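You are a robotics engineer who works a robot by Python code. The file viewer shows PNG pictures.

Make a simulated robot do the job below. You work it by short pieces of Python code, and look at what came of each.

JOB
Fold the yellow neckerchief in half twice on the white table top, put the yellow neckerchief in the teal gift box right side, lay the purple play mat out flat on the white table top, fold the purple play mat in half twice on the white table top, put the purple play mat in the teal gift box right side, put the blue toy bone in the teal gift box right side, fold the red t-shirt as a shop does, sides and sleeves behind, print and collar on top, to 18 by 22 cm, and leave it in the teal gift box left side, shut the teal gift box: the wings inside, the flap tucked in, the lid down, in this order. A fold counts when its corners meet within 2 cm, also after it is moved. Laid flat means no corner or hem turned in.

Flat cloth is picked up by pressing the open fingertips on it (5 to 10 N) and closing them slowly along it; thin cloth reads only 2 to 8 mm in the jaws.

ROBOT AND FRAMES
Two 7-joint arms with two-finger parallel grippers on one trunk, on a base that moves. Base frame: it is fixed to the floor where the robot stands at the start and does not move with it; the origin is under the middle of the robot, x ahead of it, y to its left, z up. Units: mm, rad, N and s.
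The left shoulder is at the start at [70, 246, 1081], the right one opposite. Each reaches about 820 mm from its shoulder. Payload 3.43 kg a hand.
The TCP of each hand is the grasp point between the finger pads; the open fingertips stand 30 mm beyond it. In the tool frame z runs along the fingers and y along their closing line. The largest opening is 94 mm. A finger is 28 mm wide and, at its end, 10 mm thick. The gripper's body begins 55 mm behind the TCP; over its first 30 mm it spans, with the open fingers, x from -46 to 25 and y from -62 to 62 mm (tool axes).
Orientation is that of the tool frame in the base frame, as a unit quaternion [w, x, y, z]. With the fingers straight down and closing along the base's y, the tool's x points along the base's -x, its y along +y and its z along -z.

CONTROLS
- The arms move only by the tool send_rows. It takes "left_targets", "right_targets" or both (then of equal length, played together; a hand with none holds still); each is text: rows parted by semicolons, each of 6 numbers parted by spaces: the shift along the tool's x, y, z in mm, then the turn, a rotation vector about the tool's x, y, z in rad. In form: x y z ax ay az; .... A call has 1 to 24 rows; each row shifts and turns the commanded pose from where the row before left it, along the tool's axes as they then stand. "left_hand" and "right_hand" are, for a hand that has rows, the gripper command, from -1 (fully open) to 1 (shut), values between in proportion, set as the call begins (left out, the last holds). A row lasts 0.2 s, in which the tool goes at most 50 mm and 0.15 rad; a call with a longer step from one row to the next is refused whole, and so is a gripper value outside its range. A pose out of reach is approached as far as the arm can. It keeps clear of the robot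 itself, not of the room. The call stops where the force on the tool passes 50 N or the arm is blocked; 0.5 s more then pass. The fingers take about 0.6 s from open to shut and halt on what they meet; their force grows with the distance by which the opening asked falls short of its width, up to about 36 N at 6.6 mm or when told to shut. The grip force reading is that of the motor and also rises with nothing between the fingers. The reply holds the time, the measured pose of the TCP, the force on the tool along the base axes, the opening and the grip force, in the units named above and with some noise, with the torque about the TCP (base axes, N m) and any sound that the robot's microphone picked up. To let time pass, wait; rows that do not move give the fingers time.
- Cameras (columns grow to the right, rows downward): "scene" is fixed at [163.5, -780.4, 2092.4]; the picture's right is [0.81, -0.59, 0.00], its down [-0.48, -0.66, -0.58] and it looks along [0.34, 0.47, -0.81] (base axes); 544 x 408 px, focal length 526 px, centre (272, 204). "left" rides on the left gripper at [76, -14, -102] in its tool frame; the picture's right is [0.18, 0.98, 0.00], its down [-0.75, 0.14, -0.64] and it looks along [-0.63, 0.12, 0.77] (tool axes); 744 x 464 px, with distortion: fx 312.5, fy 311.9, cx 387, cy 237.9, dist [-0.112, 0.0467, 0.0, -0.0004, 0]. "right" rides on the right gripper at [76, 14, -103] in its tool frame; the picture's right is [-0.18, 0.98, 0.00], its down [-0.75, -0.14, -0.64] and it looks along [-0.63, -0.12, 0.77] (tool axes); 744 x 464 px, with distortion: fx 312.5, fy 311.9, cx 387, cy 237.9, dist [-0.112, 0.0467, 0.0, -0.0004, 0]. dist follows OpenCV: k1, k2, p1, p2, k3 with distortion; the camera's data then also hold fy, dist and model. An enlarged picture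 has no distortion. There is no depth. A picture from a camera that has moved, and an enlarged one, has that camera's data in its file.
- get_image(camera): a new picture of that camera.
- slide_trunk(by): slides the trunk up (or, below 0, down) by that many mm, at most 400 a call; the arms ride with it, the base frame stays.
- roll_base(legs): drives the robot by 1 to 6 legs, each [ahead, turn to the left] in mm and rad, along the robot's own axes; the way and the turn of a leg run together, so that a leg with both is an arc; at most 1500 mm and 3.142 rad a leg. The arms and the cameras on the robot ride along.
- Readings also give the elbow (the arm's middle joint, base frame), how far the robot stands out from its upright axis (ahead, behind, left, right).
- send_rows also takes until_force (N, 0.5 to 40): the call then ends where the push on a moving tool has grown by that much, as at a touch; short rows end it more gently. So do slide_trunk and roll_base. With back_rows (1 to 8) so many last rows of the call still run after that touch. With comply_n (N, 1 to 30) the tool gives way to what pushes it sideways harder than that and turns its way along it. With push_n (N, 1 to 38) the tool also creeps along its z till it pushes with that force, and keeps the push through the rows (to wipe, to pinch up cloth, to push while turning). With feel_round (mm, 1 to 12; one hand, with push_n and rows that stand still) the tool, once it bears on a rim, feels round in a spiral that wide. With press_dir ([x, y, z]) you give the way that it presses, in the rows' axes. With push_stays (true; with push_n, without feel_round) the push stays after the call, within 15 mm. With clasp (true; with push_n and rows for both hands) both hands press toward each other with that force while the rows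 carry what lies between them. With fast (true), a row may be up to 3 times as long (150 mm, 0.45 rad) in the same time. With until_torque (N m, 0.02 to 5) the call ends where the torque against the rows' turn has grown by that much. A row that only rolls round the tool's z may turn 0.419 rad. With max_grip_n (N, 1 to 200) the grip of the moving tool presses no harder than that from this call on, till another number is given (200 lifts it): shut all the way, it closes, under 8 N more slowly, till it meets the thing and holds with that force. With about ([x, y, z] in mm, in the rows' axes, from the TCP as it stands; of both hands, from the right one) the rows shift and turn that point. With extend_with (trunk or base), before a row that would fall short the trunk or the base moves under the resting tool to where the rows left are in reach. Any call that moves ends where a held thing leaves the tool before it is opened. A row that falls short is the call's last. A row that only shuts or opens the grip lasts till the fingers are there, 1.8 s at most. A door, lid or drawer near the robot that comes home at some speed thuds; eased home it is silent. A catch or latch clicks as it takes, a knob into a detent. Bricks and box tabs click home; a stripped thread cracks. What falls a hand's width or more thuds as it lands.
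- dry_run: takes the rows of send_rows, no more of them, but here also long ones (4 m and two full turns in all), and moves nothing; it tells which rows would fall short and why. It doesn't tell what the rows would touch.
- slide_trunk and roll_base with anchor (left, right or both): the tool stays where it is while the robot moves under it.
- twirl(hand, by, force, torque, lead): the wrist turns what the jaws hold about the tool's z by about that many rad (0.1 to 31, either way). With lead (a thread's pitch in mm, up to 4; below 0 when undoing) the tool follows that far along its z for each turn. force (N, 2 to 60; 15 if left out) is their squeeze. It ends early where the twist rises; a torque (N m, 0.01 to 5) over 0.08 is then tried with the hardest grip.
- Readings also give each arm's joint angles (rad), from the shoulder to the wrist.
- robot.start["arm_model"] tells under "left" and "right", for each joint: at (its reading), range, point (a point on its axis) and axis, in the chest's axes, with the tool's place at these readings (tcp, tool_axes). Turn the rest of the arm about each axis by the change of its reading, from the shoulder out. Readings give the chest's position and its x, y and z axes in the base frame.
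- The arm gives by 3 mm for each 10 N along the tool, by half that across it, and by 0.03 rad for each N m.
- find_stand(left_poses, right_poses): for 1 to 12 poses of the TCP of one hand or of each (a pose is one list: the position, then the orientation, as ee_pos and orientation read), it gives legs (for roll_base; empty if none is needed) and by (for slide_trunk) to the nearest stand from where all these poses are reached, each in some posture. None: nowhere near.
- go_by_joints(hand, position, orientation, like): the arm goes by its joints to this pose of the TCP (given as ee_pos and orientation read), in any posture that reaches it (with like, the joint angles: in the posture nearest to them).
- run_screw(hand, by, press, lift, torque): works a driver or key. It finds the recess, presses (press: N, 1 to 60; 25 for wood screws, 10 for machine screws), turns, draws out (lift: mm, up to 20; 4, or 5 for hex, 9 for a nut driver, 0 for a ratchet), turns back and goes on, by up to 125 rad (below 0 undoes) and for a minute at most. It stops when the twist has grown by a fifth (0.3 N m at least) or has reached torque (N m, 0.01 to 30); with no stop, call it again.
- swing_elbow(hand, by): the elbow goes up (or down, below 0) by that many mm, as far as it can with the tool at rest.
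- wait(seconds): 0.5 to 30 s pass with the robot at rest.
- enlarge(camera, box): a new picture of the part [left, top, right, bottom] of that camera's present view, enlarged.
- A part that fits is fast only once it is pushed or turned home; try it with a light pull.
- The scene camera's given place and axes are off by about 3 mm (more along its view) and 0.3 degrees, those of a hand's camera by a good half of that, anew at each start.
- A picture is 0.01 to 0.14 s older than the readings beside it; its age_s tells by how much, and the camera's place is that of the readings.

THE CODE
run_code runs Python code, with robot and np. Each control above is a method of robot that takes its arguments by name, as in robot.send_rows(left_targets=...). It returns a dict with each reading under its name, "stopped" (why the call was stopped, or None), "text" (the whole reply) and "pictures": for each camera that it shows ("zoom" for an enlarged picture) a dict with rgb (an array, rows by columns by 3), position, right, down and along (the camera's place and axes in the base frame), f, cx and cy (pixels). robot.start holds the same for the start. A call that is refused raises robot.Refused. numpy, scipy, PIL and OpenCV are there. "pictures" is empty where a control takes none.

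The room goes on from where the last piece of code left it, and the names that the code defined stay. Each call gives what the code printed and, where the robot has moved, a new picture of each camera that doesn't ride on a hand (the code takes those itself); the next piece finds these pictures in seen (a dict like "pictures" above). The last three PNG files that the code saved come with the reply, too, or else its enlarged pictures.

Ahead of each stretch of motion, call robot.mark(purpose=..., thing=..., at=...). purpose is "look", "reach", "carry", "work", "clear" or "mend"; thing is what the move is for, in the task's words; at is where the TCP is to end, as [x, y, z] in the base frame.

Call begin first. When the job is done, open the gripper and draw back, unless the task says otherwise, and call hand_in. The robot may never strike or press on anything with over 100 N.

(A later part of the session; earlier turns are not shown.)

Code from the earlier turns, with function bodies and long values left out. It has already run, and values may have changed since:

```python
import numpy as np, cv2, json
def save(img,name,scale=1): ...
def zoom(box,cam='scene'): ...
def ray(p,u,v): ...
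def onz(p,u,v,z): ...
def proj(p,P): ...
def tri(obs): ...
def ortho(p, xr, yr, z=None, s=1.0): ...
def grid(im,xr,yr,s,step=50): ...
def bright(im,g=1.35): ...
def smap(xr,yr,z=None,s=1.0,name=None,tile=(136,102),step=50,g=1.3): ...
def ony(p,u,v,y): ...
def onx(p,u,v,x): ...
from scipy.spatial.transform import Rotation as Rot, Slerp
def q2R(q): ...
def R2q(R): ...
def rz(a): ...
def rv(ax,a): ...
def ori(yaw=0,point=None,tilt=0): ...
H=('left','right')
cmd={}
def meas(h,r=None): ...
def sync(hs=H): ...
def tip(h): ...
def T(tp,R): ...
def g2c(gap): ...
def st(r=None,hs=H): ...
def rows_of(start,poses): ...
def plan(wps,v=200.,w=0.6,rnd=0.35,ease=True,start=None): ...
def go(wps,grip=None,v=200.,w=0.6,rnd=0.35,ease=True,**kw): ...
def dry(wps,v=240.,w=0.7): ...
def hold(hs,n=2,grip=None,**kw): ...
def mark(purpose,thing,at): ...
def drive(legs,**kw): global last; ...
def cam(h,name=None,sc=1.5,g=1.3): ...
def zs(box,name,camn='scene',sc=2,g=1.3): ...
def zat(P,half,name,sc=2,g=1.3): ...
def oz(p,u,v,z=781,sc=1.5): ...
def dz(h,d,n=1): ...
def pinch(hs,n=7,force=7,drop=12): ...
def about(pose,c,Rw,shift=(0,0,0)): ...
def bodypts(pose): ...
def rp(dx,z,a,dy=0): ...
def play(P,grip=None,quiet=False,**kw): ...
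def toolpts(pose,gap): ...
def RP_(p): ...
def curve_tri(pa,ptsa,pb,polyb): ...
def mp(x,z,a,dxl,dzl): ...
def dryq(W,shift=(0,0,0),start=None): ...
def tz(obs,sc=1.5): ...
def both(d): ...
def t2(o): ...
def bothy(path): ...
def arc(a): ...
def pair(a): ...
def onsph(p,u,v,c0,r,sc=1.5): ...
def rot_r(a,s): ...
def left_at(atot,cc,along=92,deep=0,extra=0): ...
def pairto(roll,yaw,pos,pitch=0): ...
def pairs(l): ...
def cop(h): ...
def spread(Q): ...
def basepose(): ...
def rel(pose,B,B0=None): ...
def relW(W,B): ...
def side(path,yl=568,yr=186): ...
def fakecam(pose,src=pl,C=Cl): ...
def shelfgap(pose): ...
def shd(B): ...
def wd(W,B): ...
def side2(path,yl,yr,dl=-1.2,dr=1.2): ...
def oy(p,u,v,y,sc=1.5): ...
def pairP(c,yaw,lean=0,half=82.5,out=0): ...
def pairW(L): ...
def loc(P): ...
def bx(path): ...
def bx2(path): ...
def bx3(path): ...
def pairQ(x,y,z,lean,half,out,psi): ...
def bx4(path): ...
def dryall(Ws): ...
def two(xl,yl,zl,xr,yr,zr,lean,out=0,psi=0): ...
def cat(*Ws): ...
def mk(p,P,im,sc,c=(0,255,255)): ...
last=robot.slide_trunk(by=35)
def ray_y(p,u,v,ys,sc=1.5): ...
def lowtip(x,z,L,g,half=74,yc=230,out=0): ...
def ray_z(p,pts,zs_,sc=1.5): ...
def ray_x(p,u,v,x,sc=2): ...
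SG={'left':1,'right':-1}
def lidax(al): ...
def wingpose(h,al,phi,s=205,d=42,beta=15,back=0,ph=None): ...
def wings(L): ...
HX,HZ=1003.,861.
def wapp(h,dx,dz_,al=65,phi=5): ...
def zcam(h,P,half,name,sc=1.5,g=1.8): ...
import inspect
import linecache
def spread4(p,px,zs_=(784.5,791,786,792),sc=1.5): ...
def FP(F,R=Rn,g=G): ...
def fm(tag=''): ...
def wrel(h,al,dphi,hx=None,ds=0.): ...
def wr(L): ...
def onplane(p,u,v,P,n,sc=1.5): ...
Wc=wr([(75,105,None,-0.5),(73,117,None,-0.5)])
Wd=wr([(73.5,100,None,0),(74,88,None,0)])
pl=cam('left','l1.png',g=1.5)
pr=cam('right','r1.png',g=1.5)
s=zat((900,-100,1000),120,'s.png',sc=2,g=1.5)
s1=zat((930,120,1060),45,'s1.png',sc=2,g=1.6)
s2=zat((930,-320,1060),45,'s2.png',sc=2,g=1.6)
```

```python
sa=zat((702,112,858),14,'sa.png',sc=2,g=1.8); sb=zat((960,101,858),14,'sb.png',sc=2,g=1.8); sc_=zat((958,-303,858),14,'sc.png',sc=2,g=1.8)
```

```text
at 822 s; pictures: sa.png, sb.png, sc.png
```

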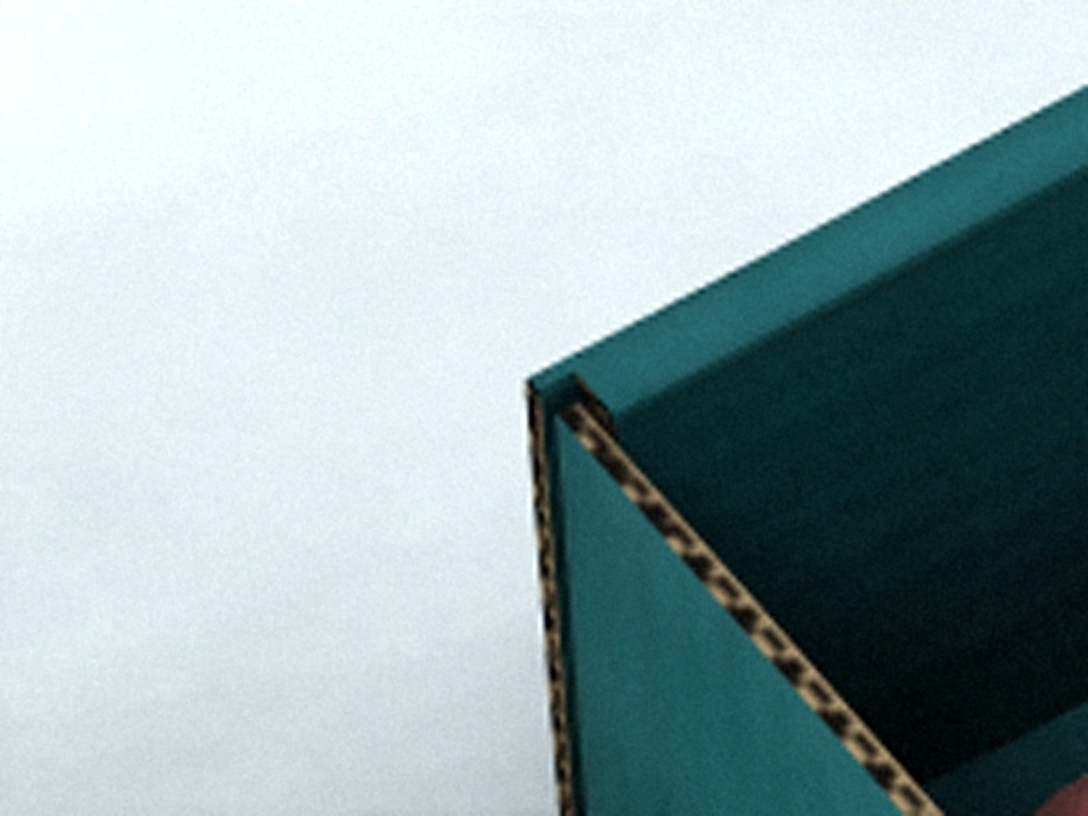

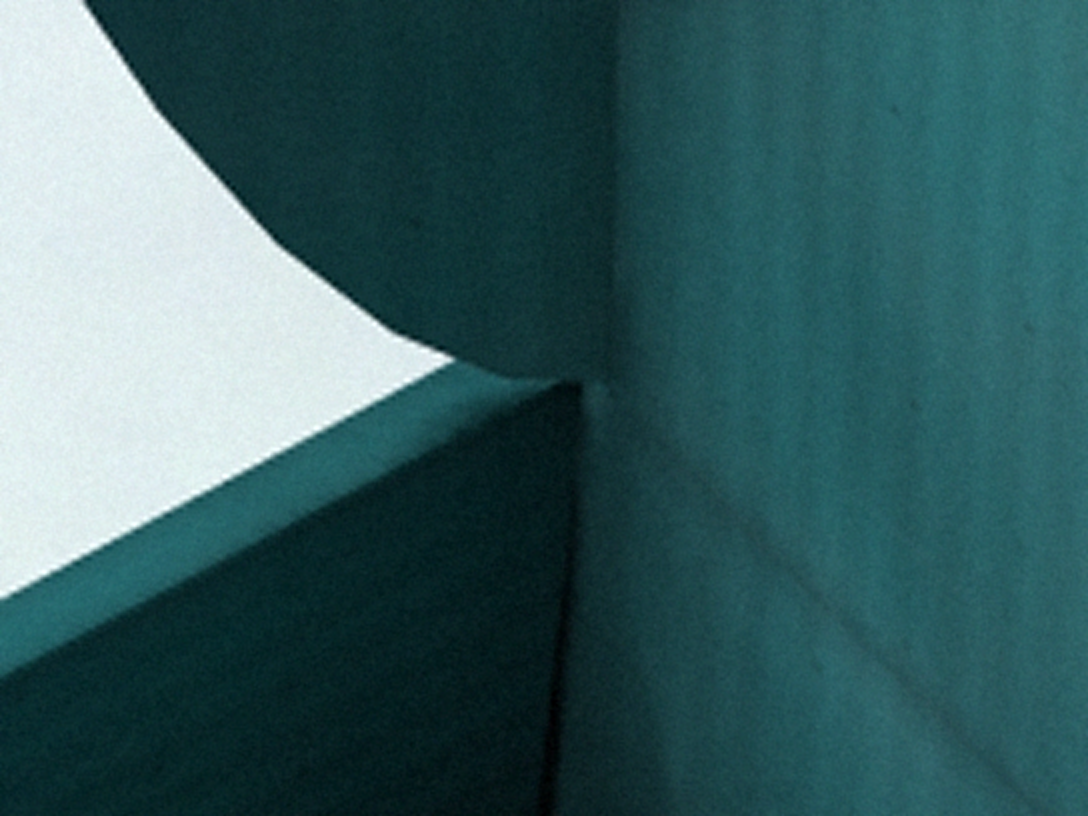

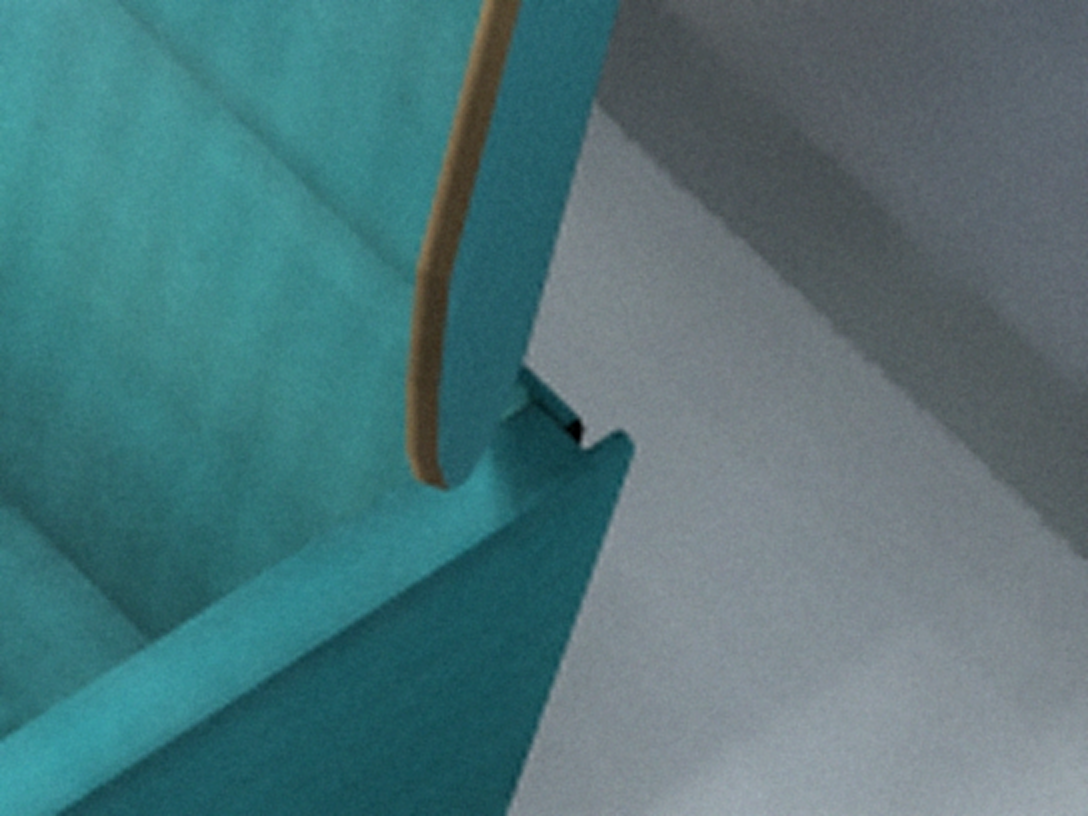

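```python
o2=lambda p,u,v,z: oz(p,u,v,z,2).round(1)
print('FL outer',o2(sa,528,381,858),'L outer edge',o2(sa,1087,85,858),o2(sb,0,600,858),o2(sb,455,360,858),'L inner',o2(sa,620,417,858),o2(sb,0,678,858),o2(sb,582,381,858))
print('front wall top',o2(sa,572,410,858),o2(sa,920,800,858))
print('hinge line L',o2(sb,760,535,861),o2(sb,1030,800,861),'R',o2(sc_,130,30,861),o2(sc_,410,285,861))
print('R inner',o2(sc_,0,738,858),o2(sc_,535,400,858),'R outer',o2(sc_,65,812,858),o2(sc_,633,445,858))
print('table edge',o2(sc_,597,103,780),o2(sc_,1087,560,780))
print('L wing corner',t2([(s1,389,374,2),(pl,640,419,1.5)]),[oz(s1,389,374,z,2).round(1) for z in(1083,1086,1089)])
print('R wing corner',[oz(s2,427,468,z,2).round(1) for z in(1083,1086,1089)])
print('crease L',[oz(s1,677,236,z,2).round(1) for z in(1118,1121)],'wing root top',oz(s1,671,261,1115,2).round(1),'R',[oz(s2,557,126,z,2).round(1) for z in(1118,1121)],oz(s2,548,152,1115,2).round(1))
print('hand L lower',[oz(pl,656,141,z).round(1) for z in(971,974)],'hand R lower',[oz(pr,505,124,z).round(1) for z in(971,974)])
print('hand L corner',[oz(pl,640,419,z).round(1) for z in(1083,1086)],'hand R corner',[oz(pr,518,410,z).round(1) for z in(1083,1086)])
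print(pl['position'],pr['position'])
```

```text
FL outer [701.3 117.8 858. ] L outer edge [766.2 116.9 858. ] [897.5 114.8 858. ] [954.6 113.9 858. ] L inner [705.9 108.9 858. ] [891.1 106.4 858. ] [963.1 104.1 858. ]
front wall top [702.6 112.3 858. ] [702.2  53.5 858. ]
hinge line L [962.4  75.  861. ] [961.5  31.6 861. ] R [ 955.6 -248.3  861. ] [ 956.4 -283.8  861. ]
R inner [ 895.1 -296.9  858. ] [ 958.6 -298.3  858. ] R outer [ 894.3 -306.   858. ] [ 962.2 -307.   858. ]
table edge [1038.  -246.1  780. ] [1038.  -311.8  780. ]
L wing corner (array([ 887.7,  128.4, 1085.8]), [3.4, 3.4]) [array([ 889.8,  135.2, 1083. ]), array([ 887.6,  132.5, 1086. ]), array([ 885.5,  129.7, 1089. ])]
R wing corner [array([ 883.6, -325.9, 1083. ]), array([ 881.4, -327.3, 1086. ]), array([ 879.3, -328.6, 1089. ])]
crease L [array([ 948.2,  102.1, 1118. ]), array([ 945.7,   99.4, 1121. ])] wing root top [ 943.9   98.7 1115. ] R [array([ 942.6, -293.1, 1118. ]), array([ 940.2, -294.6, 1121. ])] [ 938.5 -295.5 1115. ]
hand L lower [array([890.1, 125.6, 971. ]), array([885.5, 123.8, 974. ])] hand R lower [array([ 882.9, -328. ,  971. ]), array([ 878.6, -326.2,  974. ])]
hand L corner [array([ 837.2,  105.3, 1083. ]), array([ 973.6,  159.3, 1086. ])] hand R corner [array([ 762.1, -280.4, 1083. ]), array([1158.8, -442.7, 1086. ])]
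[ 723.5   60.3 1080.5] [ 722.4 -264.2 1082.7]
at 822 s; pictures: none, as the robot has not moved
```

```python
CY=-100.3; HW=196.7
def boxT(pose,hx,yaw=0.,cy=None):
    p,R=pose; Q=rz(yaw); return (np.array([hx,CY if cy is None else cy,HZ])+Q@p,Q@R)
def wp(h,al,phi,hx=960.,yaw=-0.95,s=205,d=42,beta=20,off=0.,ph=None):
    es,en=lidax(al); eo=np.array([0,SG[h],0.]); w=lambda f: np.cos(np.radians(f))*eo+np.sin(np.radians(f))*en
    if ph is None: ph=phi
    b=np.radians(beta); z=-np.cos(b)*es-np.sin(b)*w(ph); x=np.cos(b)*w(ph)-np.sin(b)*es
    R=np.c_[x,np.cross(z,x),z]
    return boxT(T(HW*eo+s*es+d*w(phi)+off*w(phi+90),R),hx,yaw)
Wg={h:[wp(h,86.5,63,s=196,d=96,off=24,beta=33,ph=80),wp(h,86.5,63,s=208,d=94,off=0,beta=24,ph=65),wp(h,86.5,63,s=205,d=42)] for h in H}
LO=[(85,75,960,-.95,204.5),(82,92,960,-.95,204.3),(76,98,960,-.95,204.2),(66,98,960,-.95,204),(56,98,961,-.95,204),(46,98,968,-.8,204),(38,98,988,-.5,204.3),(31,98,1012,-.2,204.6),(25,98,1035,0,205),(22,97,1046,0,205)]
Wl={h:[wp(h,*a) for a in LO] for h in H}
for h in H: print(h,tip(h).round(0),[(q[0]+30*q[1][:,2]).round(0).tolist() for q in Wg[h]+Wl[h][-1:]],'low',min(toolpts(q,7)[:,2].min() for q in Wl[h]).round(0))
txt=dryq({h:Wg[h]+Wl[h] for h in H}); print(txt)
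print([round(shelfgap(q),0) for q in Wg['left']])
# clearance of the outer finger from the wing's edge on the way round
Pg=plan({h:Wg[h][:2] for h in H},v=70)
for h in H:
    es,en=lidax(86.5); eo=np.array([0,SG[h],0.]); w=np.cos(np.radians(63))*eo+np.sin(np.radians(63))*en; m=np.cross(es,w)
    out=[]
    for q in [cmd[h]]+Pg[h]:
        X=(toolpts(q,44)-np.array([960,CY,HZ]))@rz(-0.95)-HW*eo; F=X[-16:]
        out.append((F@w).min().round(0))
    print(h,out)
```

```text
left [ 868.   94. 1041.] [[855.0, 120.0, 1051.0], [868.0, 141.0, 1063.0], [914.0, 116.0, 1063.0], [840.0, 91.0, 899.0]] low 802.0
right [ 866. -298. 1042.] [[848.0, -317.0, 1051.0], [860.0, -338.0, 1063.0], [907.0, -315.0, 1063.0], [840.0, -292.0, 899.0]] low 802.0
right hand would fall short: row 9, 10, 11, 12, 13 (row 9: joint 4 at its end (1 is at the shoulder); short by 12.0 mm and 0.052 rad; another posture of the arm reaches the last pose; with extend_with the robot looks for a place from which the rows are in reach)
[np.float64(184.0), np.float64(144.0), np.float64(166.0)]
left [np.float64(47.0), np.float64(51.0), np.float64(60.0), np.float64(69.0), np.float64(75.0), np.float64(77.0), np.float64(79.0), np.float64(80.0)]
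right [np.float64(45.0), np.float64(50.0), np.float64(59.0), np.float64(69.0), np.float64(75.0), np.float64(77.0), np.float64(79.0), np.float64(80.0)]
at 822 s; pictures: scene
```

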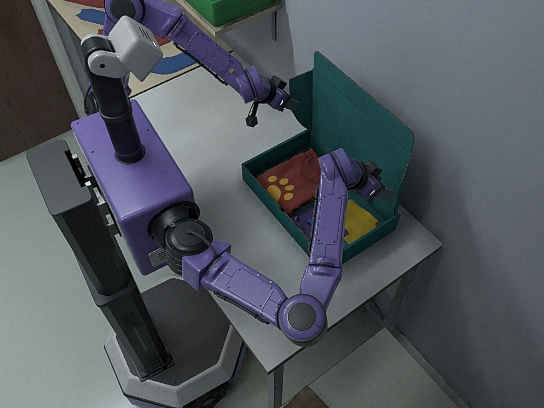

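```python
def backoff(q,b): return (q[0]-b*q[1][:,2],q[1])
Wg={h:[backoff(wp(h,86.5,63),50),wp(h,86.5,63)] for h in H}
def flapf(al,psi,hx):
    es,en=lidax(al); c=np.array([hx,CY,HZ])+258*es; a=np.radians(psi)
    return c,np.cos(a)*es+np.sin(a)*en, -(np.cos(a)*en-np.sin(a)*es)   # crease, along flap, outer normal
def sideg(al,psi,hx,r=44,ytip=-162,m=0.,sg=1):
    c,rr,mm=flapf(al,psi,hx); z=np.array([0,1.,0]); x=-sg*rr
    return T(c+r*rr+m*mm+np.array([0,ytip,0]),np.c_[x,np.cross(z,x),z])
for up in (60,80,110):
    txt=dryq({h:Wg[h]+Wl[h] for h in H},shift=(0,0,-up)); print(up,txt[:200])
for sg in (1,-1):
    q0=backoff(Wl['right'][-1],70); q0=(q0[0]+np.array([-20,-30,0]),q0[1])
    Ws=[q0,sideg(22,8,1046,ytip=-215,sg=sg),sideg(22,8,1046,sg=sg),sideg(22,40,1046,sg=sg),sideg(22,72,1046,sg=sg)]
    print(sg,Wl['right'][-1][1].round(2).tolist(),Ws[1][1].round(2).tolist(),np.degrees(Rot.from_matrix(q0[1].T@Ws[1][1]).magnitude()).round(0))
    print(dryq({'right':Wg['right']+Wl['right']+Ws},shift=(0,0,-80))[:260],'low',min(toolpts(q,20)[:,2].min() for q in Ws).round(0))
```

```text
60 right hand would fall short: row 10, 11, 12 (row 10: joint 2, 5 at its end (1 is at the shoulder); short by 29.0 mm and 0.122 rad; another posture of the arm reaches the last pose; with extend_with th
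80 right hand would fall short: row 9, 10, 11, 12 (row 9: joint 2, 5 at its end (1 is at the shoulder); short by 6.0 mm and 0.035 rad; another posture of the arm reaches the last pose; with extend_with t
110 right hand would fall short: row 8, 9, 10, 11, 12 (row 8: joint 5 at its end (1 is at the shoulder); short by 11.0 mm and 0.052 rad; another posture of the arm reaches the last pose; with extend_with 
1 [[-0.03, 0.05, 1.0], [0.11, 0.99, -0.04], [-0.99, 0.11, -0.04]] [[0.97, -0.24, 0.0], [-0.0, 0.0, 1.0], [-0.24, -0.97, 0.0]] 118.0
right hand would fall short: row 9, 10, 11, 12, 13, 14, 15, 16, 17 (row 9: joint 2, 5 at its end (1 is at the shoulder); short by 6.0 mm and 0.035 rad; another posture of the arm reaches the last pose; with extend_with the robot looks for a place from which th low 805.0
-1 [[-0.03, 0.05, 1.0], [0.11, 0.99, -0.04], [-0.99, 0.11, -0.04]] [[-0.97, 0.24, 0.0], [0.0, -0.0, 1.0], [0.24, 0.97, 0.0]] 124.0
right hand would fall short: row 9, 10, 11, 12, 13, 14, 15, 16, 17 (row 9: joint 2, 5 at its end (1 is at the shoulder); short by 6.0 mm and 0.035 rad; another posture of the arm reaches the last pose; with extend_with the robot looks for a place from which th low 805.0
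at 822 s; pictures: scene
```

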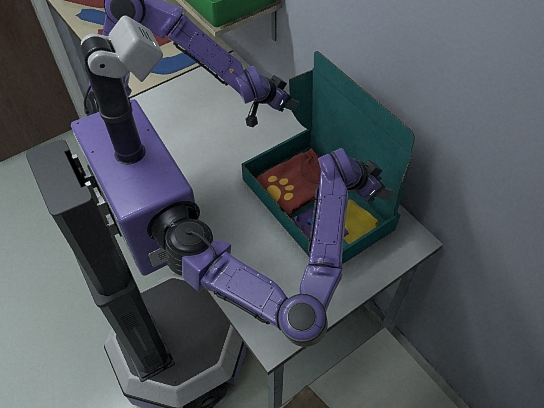

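```python
print(last['right_joint angles'],last['left_joint angles'])
for b in (40,70,100):
    for up in (-80,-40,0,40):
        txt=dryq({h:Wg[h]+Wl[h] for h in H},shift=(b*0.995,-b*0.1,-up)); print(b,up,txt[:130])
```

```text
[1.421, 1.225, 1.981, 2.105, -1.623, -1.616, 1.349] [2.8, 0.091, 0.637, 2.04, -1.152, -0.927, 1.988]
40 -80 right hand would fall short: row 10, 11, 12 (row 10: joint 5 at its end (1 is at the shoulder); short by 5.0 mm and 0.017 rad; ano
40 -40 right hand would fall short: row 10, 11, 12 (row 10: joint 5 at its end (1 is at the shoulder); short by 19.0 mm and 0.087 rad; an
40 0 right hand would fall short: row 9, 10, 11, 12 (row 9: joint 5 at its end (1 is at the shoulder); short by 4.0 mm and 0.017 rad; a
40 40 right hand would fall short: row 9, 10, 11, 12 (row 9: joint 5 at its end (1 is at the shoulder); short by 15.0 mm and 0.07 rad; a
70 -80 right hand would fall short: row 11, 12 (row 11: joint 5 at its end (1 is at the shoulder); short by 31.0 mm and 0.105 rad; anothe
70 -40 every row is in reach
70 0 right hand would fall short: row 10, 11, 12 (row 10: joint 5 at its end (1 is at the shoulder); short by 29.0 mm and 0.122 rad; an
70 40 right hand would fall short: row 9, 10, 11, 12 (row 9: joint 3, 5 at its end (1 is at the shoulder); short by 8.0 mm and 0.035 rad
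100 -80 right hand would fall short: row 11, 12 (row 11: joint 5 at its end (1 is at the shoulder); short by 27.0 mm and 0.105 rad; anothe
100 -40 right hand would fall short: row 10, 11, 12 (row 10: joint 3, 5 at its end (1 is at the shoulder); short by 8.0 mm and 0.035 rad; 
100 0 right hand would fall short: row 10, 11, 12 (row 10: joint 5 at its end (1 is at the shoulder); short by 26.0 mm and 0.105 rad; an
100 40 right hand would fall short: row 9, 10, 11, 12 (row 9: joint 5 at its end (1 is at the shoulder); short by 8.0 mm and 0.035 rad; a
at 822 s; pictures: scene
```

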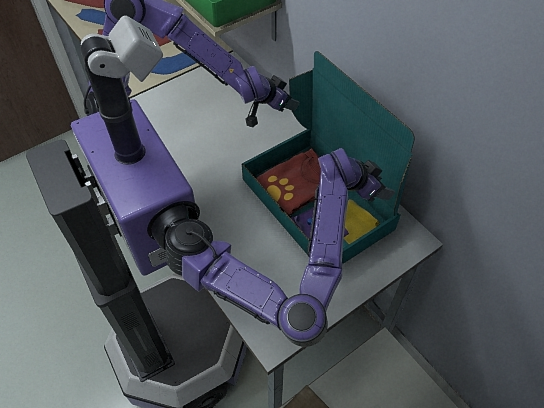

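```python
AM=robot.start['arm_model']
def chest(): return np.array(last['chest position']),np.array(last['chest axes']).T if False else np.array(last['chest axes'])
print(last['chest position'],last['chest axes'])
def fk(h,q,full=False):
    m=AM[h]; R=np.eye(3); t=np.zeros(3); pts=[]; axs=[]
    for i in range(7):
        a=R@np.array(m['axis'][i]); c=R@np.array(m['point'][i])+t; pts.append(c); axs.append(a)
        Q=Rot.from_rotvec(a/np.linalg.norm(a)*(q[i]-m['at'][i])).as_matrix(); R=Q@R; t=Q@(t-c)+c
    p=R@np.array(m['tcp'])+t; Rt=R@np.array(m['tool_axes']).T
    return (p,Rt,np.array(pts),np.array(axs)) if full else (p,Rt)
CP=np.array(last['chest position']); CA=np.array(last['chest axes'])
for Cm in (CA,CA.T):
    p,R=fk('right',last['right_joint angles']); print((CP+Cm@p).round(1),last['right_ee_pos'],np.abs(Cm@R-meas('right')[1]).max().round(3))
```

```text
[322.0, 50.0, 1117.2] [[0.9947, -0.103, -0.0002], [0.103, 0.9947, 0.0002], [0.0002, -0.0003, 1.0]]
[ 904.4 -179.5 1064. ] [845.3, -294.7, 1063.4] 0.207
[ 844.9 -294.  1063.6] [845.3, -294.7, 1063.4] 0.001
at 822 s; pictures: none, as the robot has not moved
```

```python
Cm=CA.T
def ik(h,q,pose,sh=np.zeros(3),swiv=None,it=60):
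    pt=Cm.T@(pose[0]+sh-CP); Rt=Cm.T@pose[1]; q=np.array(q,float)
    for _ in range(it):
        p,R,pts,axs=fk(h,q,True); e=np.r_[(pt-p)/300,Rot.from_matrix(Rt@R.T).as_rotvec()]
        J=np.vstack([np.cross(axs,p-pts).T/300,axs.T])
        dq=J.T@np.linalg.solve(J@J.T+1e-4*np.eye(6),e)
        if swiv is not None:
            N=np.linalg.svd(J)[2][-1]; a0=swivel(h,q); g=(swivel(h,q+1e-4*N)-a0)/1e-4
            dq+=N*np.clip((swiv-a0)/g,-0.15,0.15) if abs(g)>1e-3 else 0
        q+=dq*min(1,0.3/max(np.abs(dq).max(),1e-9))
    return q,np.linalg.norm(e)
def swivel(h,q):
    p,R,pts,axs=fk(h,q,True); S_=pts[1]; Wr=pts[5]; E=pts[3]; u=(Wr-S_)/np.linalg.norm(Wr-S_)
    v=E-S_; v-=u*(v@u); dn=np.array([0,0,-1.]); dn-=u*(dn@u); dn/=np.linalg.norm(dn); sd=np.cross(u,dn)*(1 if h=='left' else -1)
    return np.degrees(np.arctan2(v@sd,v@dn))
for h in H: print(h,'swivel now',swivel(h,last[h+'_joint angles']).round(0), AM[h]['range'])
for sw in (50,70,90,110,130,150):
    q=np.array(last['right_joint angles']); q,_=ik('right',q,cmd['right'],swiv=sw); print('sw',sw)
    for i,po in enumerate(Wg['right']+Wl['right']):
        q,e=ik('right',q,po,sh=np.array([60,-6,0]),swiv=sw)
        if i in (1,5,7,9,11): print('   ',i,q.round(2),round(e,3))
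```

```text
left swivel now 164.0 [[-1.15192, 2.96706], [-0.40143, 2.56563], [-2.56563, 2.56563], [0.03491, 2.51327], [-2.86234, 2.86234], [-2.86234, 2.86234], [-3.00197, 3.00197]]
right swivel now 81.0 [[-1.15192, 2.96706], [-0.40143, 2.56563], [-2.56563, 2.56563], [0.03491, 2.51327], [-2.86234, 2.86234], [-2.86234, 2.86234], [-3.00197, 3.00197]]
sw 50
    1 [ 1.4  0.6  2.4  1.1 -1.2 -2.2  0.5] 0.0
    5 [ 0.8  0.8  2.7  2.  -1.7 -1.9  1.3] 0.0
    7 [ 0.1  0.9  3.1  2.3 -2.4 -1.3  1.1] 0.0
    9 [-0.1  0.8  3.   2.2 -3.  -0.8  1.2] 0.0
    11 [-0.1  0.8  2.9  2.  -3.6 -0.5  1.5] 0.0
sw 70
    1 [ 1.6  0.7  2.   1.1 -1.1 -1.9  0.4] 0.0
    5 [ 1.1  1.1  2.3  2.  -1.7 -1.7  1.3] 0.0
    7 [ 0.2  1.2  2.9  2.3 -2.4 -1.2  1.4] 0.0
    9 [ 0.   1.1  2.8  2.2 -3.1 -0.8  1.6] 0.0
    11 [ 0.1  1.   2.5  2.  -3.7 -0.7  2. ] 0.0
sw 90
    1 [ 1.9  0.8  1.5  1.1 -0.9 -1.7  0.3] 0.0
    5 [ 1.8  1.2  1.5  2.  -1.6 -1.4  1.3] 0.0
    7 [ 1.2  1.5  1.8  2.3 -2.4 -1.   1.6] 0.0
    9 [ 0.8  1.4  1.9  2.2 -3.2 -0.9  2.1] 0.0
    11 [ 0.8  1.2  1.8  2.  -3.7 -0.9  2.4] 0.0
sw 110
    1 [ 2.1  0.7  1.   1.1 -0.6 -1.5  0.1] 0.0
    5 [ 2.5  1.1  0.8  2.  -1.6 -1.1  1.3] 0.0
    7 [ 2.6  1.2  0.3  2.3 -2.6 -0.9  2. ] 0.0
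    9 [ 2.   1.2  0.6  2.2 -3.2 -1.   2.5] 0.0
    11 [ 1.6  1.2  0.9  2.  -3.5 -1.2  2.7] 0.0
sw 130
    1 [ 2.3  0.6  0.6  1.1 -0.3 -1.3 -0. ] 0.0
    5 [ 2.7  0.8  0.4  2.  -1.5 -0.7  1.3] 0.0
    7 [ 2.8  0.9  0.1  2.3 -2.7 -0.8  2.4] 0.0
    9 [ 2.3  0.9  0.2  2.2 -3.2 -1.2  2.9] 0.0
    11 [ 2.   0.9  0.4  2.  -3.4 -1.4  3. ] 0.0
sw 150
    1 [ 2.4  0.4  0.3  1.1  0.  -1.2 -0.2] 0.0
    5 [ 2.8  0.5  0.1  2.  -1.3 -0.4  1.2] 0.0
    7 [ 2.8  0.6 -0.   2.3 -2.9 -0.8  2.9] 0.0
    9 [ 2.4  0.6  0.1  2.2 -3.1 -1.3  3.2] 0.0
    11 [ 2.1  0.6  0.2  2.  -3.2 -1.5  3.3] 0.0
at 822 s; pictures: none, as the robot has not moved
```

```python
BT=17
LO=[(85,75,960,-.95,204.5),(82,92,960,-.95,204.3),(76,98,960,-.95,204.2),(66,98,960,-.95,204),(56,98,961,-.95,204),(46,98,968,-.8,204),(39,98,988,-.5,204.3),(33,98,1012,-.2,204.6),(28,98,1035,0,205),(26,97,1046,0,205)]
Wg={h:[backoff(wp(h,86.5,63,beta=BT),50),wp(h,86.5,63,beta=BT)] for h in H}
Wl={h:[wp(h,*a,beta=BT) for a in LO] for h in H}
for b in (30,50,70,90):
    for up in (-100,-70,-40):
        txt=dryq({h:Wg[h]+Wl[h] for h in H},shift=(b*0.995,-b*0.1,-up))
        sh=np.array([b*.995,-b*.1,-up]); best=[]
        for sw in (50,65,80,95):
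            q=np.array(last['right_joint angles'])
            for po in Wg['right']+Wl['right']: q,e=ik('right',q,po,sh=sh,swiv=sw,it=15)
            best.append((round(q[4],2),round(q[2],2)))
        print(b,up,txt[:100],np.array(best).round(2).tolist())
```

```text
30 -100 right hand would fall short: row 12 (row 12: joint 5 at its end (1 is at the shoulder); short by 12. [[-2.74, 3.09], [-2.83, 2.97], [-2.93, 2.69], [-3.01, 1.17]]
30 -70 right hand would fall short: row 11, 12 (row 11: joint 5 at its end (1 is at the shoulder); short by [[-2.85, 3.07], [-2.97, 2.94], [-3.07, 2.64], [-3.14, 1.35]]
30 -40 right hand would fall short: row 11, 12 (row 11: joint 5 at its end (1 is at the shoulder); short by [[-2.98, 3.04], [-3.11, 2.89], [-3.2, 2.58], [-3.25, 1.48]]
50 -100 right hand would fall short: row 12 (row 12: joint 5 at its end (1 is at the shoulder); short by 11. [[-2.74, 3.02], [-2.83, 2.86], [-2.92, 2.49], [-3.0, 1.27]]
50 -70 right hand would fall short: row 11, 12 (row 11: joint 5 at its end (1 is at the shoulder); short by [[-2.85, 3.0], [-2.95, 2.84], [-3.05, 2.46], [-3.12, 1.38]]
50 -40 right hand would fall short: row 11, 12 (row 11: joint 5 at its end (1 is at the shoulder); short by [[-2.96, 2.98], [-3.09, 2.8], [-3.18, 2.43], [-3.24, 1.46]]
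70 -100 every row is in reach [[-2.74, 2.95], [-2.82, 2.76], [-2.91, 2.34], [-2.99, 1.33]]
70 -70 right hand would fall short: row 11, 12 (row 11: joint 5 at its end (1 is at the shoulder); short by [[-2.84, 2.94], [-2.94, 2.74], [-3.04, 2.33], [-3.11, 1.4]]
70 -40 right hand would fall short: row 11, 12 (row 11: joint 5 at its end (1 is at the shoulder); short by [[-2.95, 2.92], [-3.07, 2.71], [-3.17, 2.3], [-3.22, 1.46]]
90 -100 right hand would fall short: row 1, 2 (row 1: the arm is stretched; short by 9.0 mm and 0.035 rad; a [[0.39, -0.45], [-2.82, 2.67], [-2.9, 2.22], [0.08, -1.7]]
90 -70 every row is in reach [[-2.84, 2.88], [-2.94, 2.65], [-3.03, 2.22], [-3.1, 1.41]]
90 -40 right hand would fall short: row 11, 12 (row 11: joint 3, 5 at its end (1 is at the shoulder); short [[-2.95, 2.86], [-3.06, 2.63], [-3.15, 2.2], [-3.21, 1.46]]
at 822 s; pictures: scene
```

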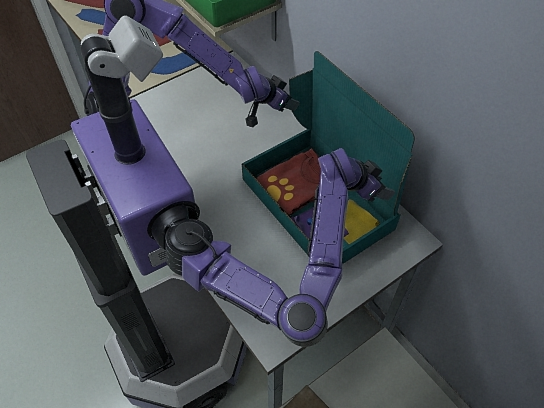

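```python
st_=zs([60,90,260,300],'st.png',sc=2,g=1.4)
bx,by,bh=323.,51.6,-0.101
def rel2w(x,y,z): return np.array([bx+x*np.cos(bh)-y*np.sin(bh),by+x*np.sin(bh)+y*np.cos(bh),z])
for P in ((123,-150,1117),(123,-150,1000),(123,-150,900),(-100,-150,1000),(-100,-150,900)):
    print(P,(np.array(proj(st_,rel2w(*P)))*2).round(0))
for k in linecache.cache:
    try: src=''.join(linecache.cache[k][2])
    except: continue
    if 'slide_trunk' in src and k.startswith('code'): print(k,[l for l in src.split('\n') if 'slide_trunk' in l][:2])
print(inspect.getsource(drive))
```

```text
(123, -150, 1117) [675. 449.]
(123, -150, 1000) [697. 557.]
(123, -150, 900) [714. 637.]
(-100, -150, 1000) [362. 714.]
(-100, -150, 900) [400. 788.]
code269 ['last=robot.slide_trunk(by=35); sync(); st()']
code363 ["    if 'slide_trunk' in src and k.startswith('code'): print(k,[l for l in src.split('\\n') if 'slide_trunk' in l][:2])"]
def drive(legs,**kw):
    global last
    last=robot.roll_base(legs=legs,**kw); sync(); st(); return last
at 822 s; pictures: st.png
```

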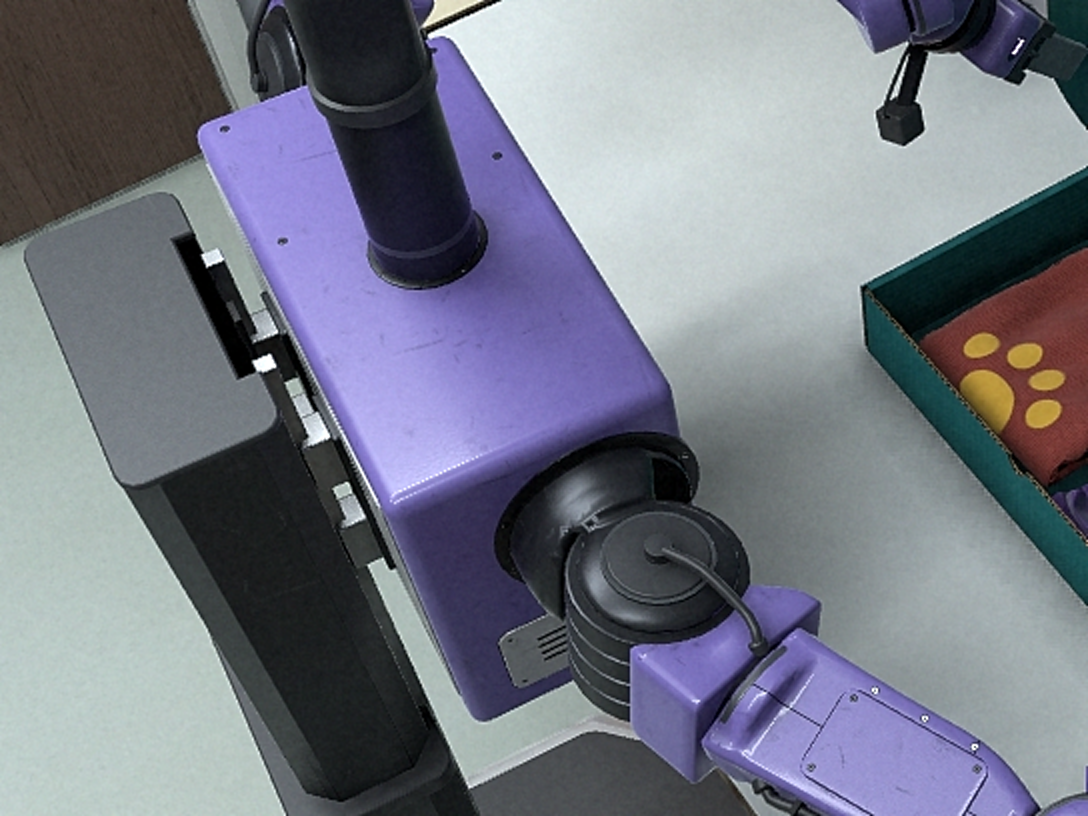

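```python
n_=np.array([-np.sin(bh),np.cos(bh),0])
for yr in (-150,-165):
    for nm,uv in (('top front',(672,392)),('top rear',(392,503)),('bottom rear',(478,722)),('bottom mid',(570,680))):
        q=onplane(st_,*uv,rel2w(0,yr,0),n_,2); r=q-rel2w(0,0,0); print(yr,nm,'xrel',(r@np.array([np.cos(bh),np.sin(bh),0])).round(0),'z',q[2].round(0))
LO=[(85,75,960,-.95,204.5),(82,92,960,-.95,204.3),(76,98,960,-.95,204.2),(66,98,960,-.95,204),(57,98,961,-.95,204),(49,98,970,-.8,204),(42,98,993,-.5,204.3),(36,98,1018,-.2,204.6),(31,98,1038,0,205),(28,97,1046,0,205)]
Wl={h:[wp(h,*a,beta=BT) for a in LO] for h in H}
Wg={h:[wp(h,86.5,63,s=205,d=94,off=22,beta=30,ph=80),wp(h,86.5,63,s=218,d=90,off=0,beta=22,ph=65),wp(h,86.5,63,beta=BT)] for h in H}
for b in (0,55):
    for up in (-140,-120,-100,-80):
        txt=dryq({h:Wg[h]+Wl[h] for h in H},shift=(b*0.995,-b*0.1,-up)); print(b,up,txt[:110])
```

```text
-150 top front xrel 128.0 z 1170.0
-150 top rear xrel -37.0 z 1180.0
-150 bottom rear xrel -40.0 z 934.0
-150 bottom mid xrel 23.0 z 931.0
-165 top front xrel 123.0 z 1190.0
-165 top rear xrel -38.0 z 1200.0
-165 bottom rear xrel -41.0 z 959.0
-165 bottom mid xrel 21.0 z 957.0
0 -140 every row is in reach
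0 -120 every row is in reach
0 -100 every row is in reach
0 -80 right hand would fall short: row 13 (row 13: joint 5 at its end (1 is at the shoulder); short by 10.0 mm and 0
55 -140 every row is in reach
55 -120 every row is in reach
55 -100 every row is in reach
55 -80 every row is in reach
at 822 s; pictures: scene
```

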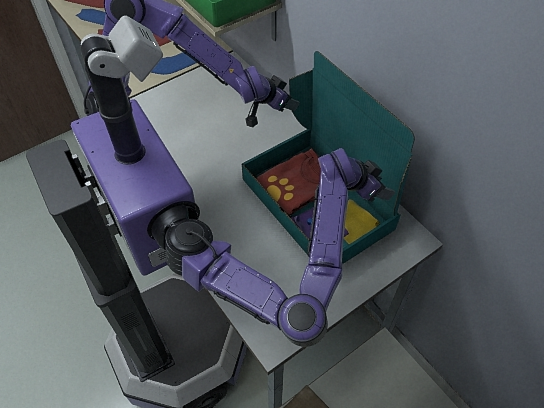

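```python
mark('reach','teal gift box wings',Wg['right'][-1][0])
last=robot.slide_trunk(by=-110,anchor='both'); sync(); st(); print(last['chest position'],last['right_joint angles'],last['left_joint angles'])
txt=dryq({h:Wg[h]+Wl[h] for h in H}); print(txt)
for sg in (1,-1):
    q0=backoff(Wl['right'][-1],75); q0=(q0[0]+np.array([-15,-25,0]),q0[1])
    Ws=[q0,sideg(28,8,1046,ytip=-215,sg=sg),sideg(28,8,1046,sg=sg),sideg(25,40,1046,sg=sg),sideg(22,72,1046,sg=sg)]
    print(sg,dryq({'right':Wg['right']+Wl['right']+Ws})[:260])
```

```text
t 824.4 stopped None base [323.0, 51.6, -0.101]
  left tip [ 867.9   93.7 1041. ] z [0.69, 0.12, -0.71] F [0.2, -0.3, 2.5] gap 43.9 gf 0.0 dcmd [0. 0. 0.] elb [513.0, 323.0, 1279.0]
  right tip [ 866.2 -298.7 1042.3] z [0.7, -0.12, -0.71] F [-0.9, 3.0, 1.7] gap 44.2 gf 0.0 dcmd [0. 0. 0.] elb [494.0, -462.0, 1030.0]
[322.0, 50.1, 1007.0] [1.628, 1.098, 2.077, 1.944, -1.333, -1.915, 1.367] [2.892, 0.225, 0.745, 1.881, -0.855, -1.185, 1.73]
every row is in reach
1 right hand would fall short: row 14, 15, 16, 17, 18 (row 14: joint 4, 5 at its end (1 is at the shoulder); short by 62.0 mm and 0.0 rad; another posture of the arm reaches the last pose; with extend_with the robot looks for a place from which the rows are in r
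-1 right hand would fall short: row 14, 15 (row 14: joint 4, 5 at its end (1 is at the shoulder); short by 62.0 mm and 0.0 rad; another posture of the arm reaches the last pose; with extend_with the robot looks for a place from which the rows are in reach)
at 824 s; pictures: scene
```

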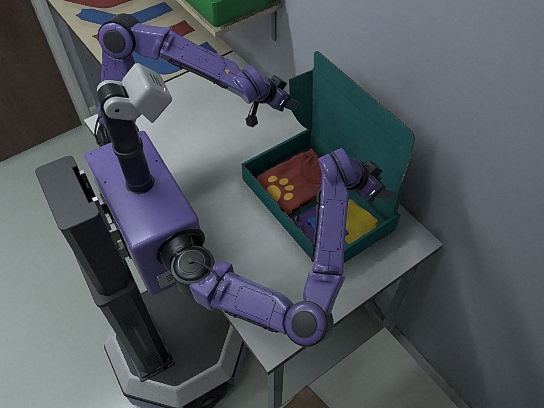

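```python
go({h:Wg[h][:2] for h in H},grip={'left':36,'right':36},v=80,w=0.6)
pl=cam('left','l1.png',g=1.5); pr=cam('right','r1.png',g=1.5)
```

```text
t 826.4 stopped None base [323.0, 51.6, -0.101]
  left tip [ 870.4  139.2 1073.5] z [0.39, -0.17, -0.91] F [-1.6, -0.8, 0.6] gap 34.8 gf 0.0 dcmd [ 0.  -0.5  0.1] elb [573.0, 429.0, 1208.0]
  right tip [ 862.8 -335.8 1074.1] z [0.39, 0.16, -0.9] F [-0.1, 1.3, 0.4] gap 35.0 gf 0.0 dcmd [-0.2 -0.2 -0.4] elb [525.0, -439.0, 1061.0]
at 826 s; pictures: scene, l1.png, r1.png
```

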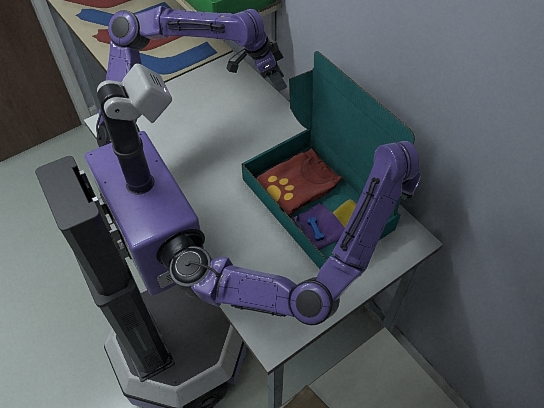

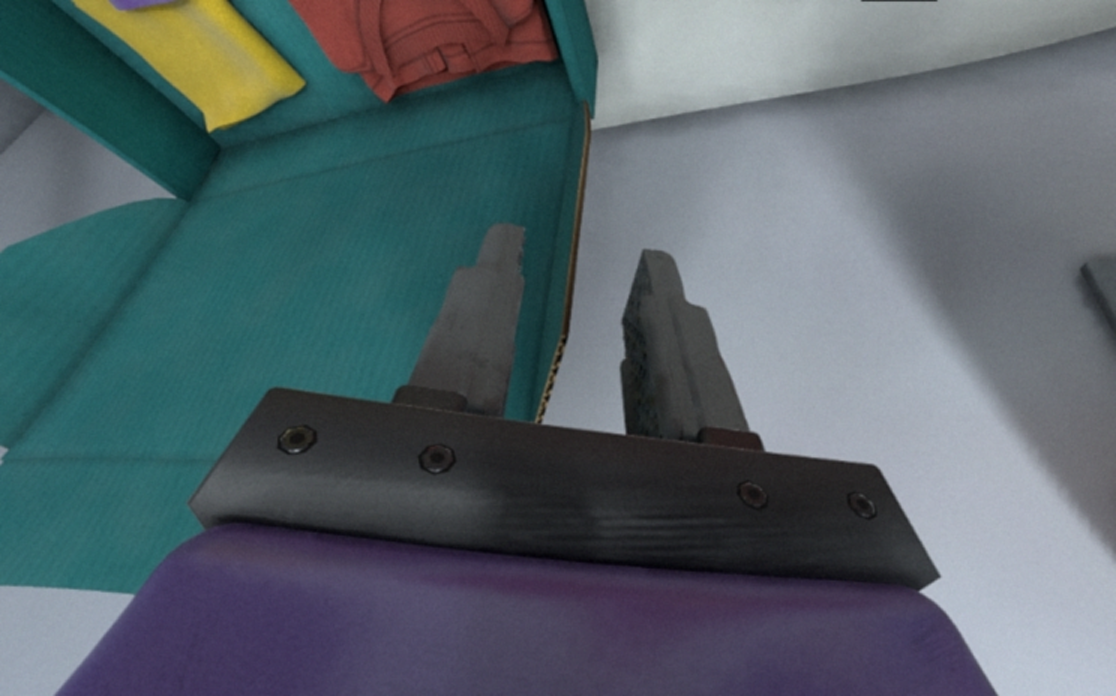

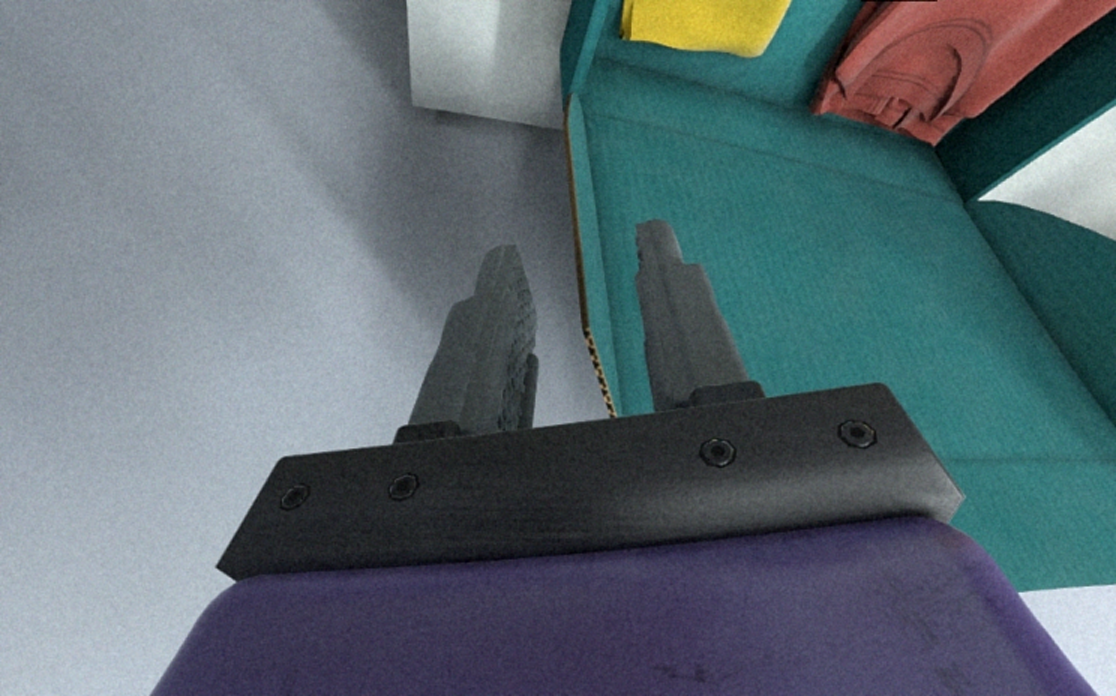

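```python
go({h:Wg[h][2:] for h in H},v=70,quiet=True)
Z0={h:(np.array(last[h+'_wrist_force']),np.array(last[h+'_moment'])) for h in H}
hold(H,3,grip={'left':4,'right':4},quiet=True); fm('clamp')
if all(4.5<last[h+'_finger_gap']<9 for h in H):
    mark('work','teal gift box wings and lid',Wl['right'][-1][0])
    go({h:Wl[h][:5] for h in H},v=70,w=0.5); fm('57')
pl=cam('left','l1.png',g=1.5); pr=cam('right','r1.png',g=1.5)
s=zat((880,-100,950),120,'s.png',sc=2,g=1.5)
```

```text
clamp left F [-0.4  1.6  0.4] M [0.  0.  0.1] gap 6.7 gf 27.9
clamp right F [ 0.7 -3.4  1.1] M [ 0.1  0.1 -0.1] gap 6.7 gf 27.5
t 833.3 stopped None base [323.0, 51.6, -0.101]
  left tip [ 817.9   93.8 1009.4] z [0.77, 0.03, -0.64] F [0.1, 1.4, 2.5] gap 6.7 gf 28.5 dcmd [ 0.4 -0.9  0.1] elb [553.9, 397.0, 1240.0]
  right tip [ 811.8 -288.1 1010.6] z [0.76, -0.05, -0.64] F [0.6, 0.8, 3.6] gap 6.7 gf 27.6 dcmd [ 0.1 -0.5 -1.1] elb [417.0, -488.0, 1023.0]
57 left F [1.3 1.2 2.4] M [0.1 0.1 0.1] gap 6.7 gf 28.5
57 right F [ 0.5 -0.2  3.6] M [-0.2 -0.  -0.3] gap 6.7 gf 27.6
at 833 s; pictures: scene, l1.png, r1.png, s.png
```

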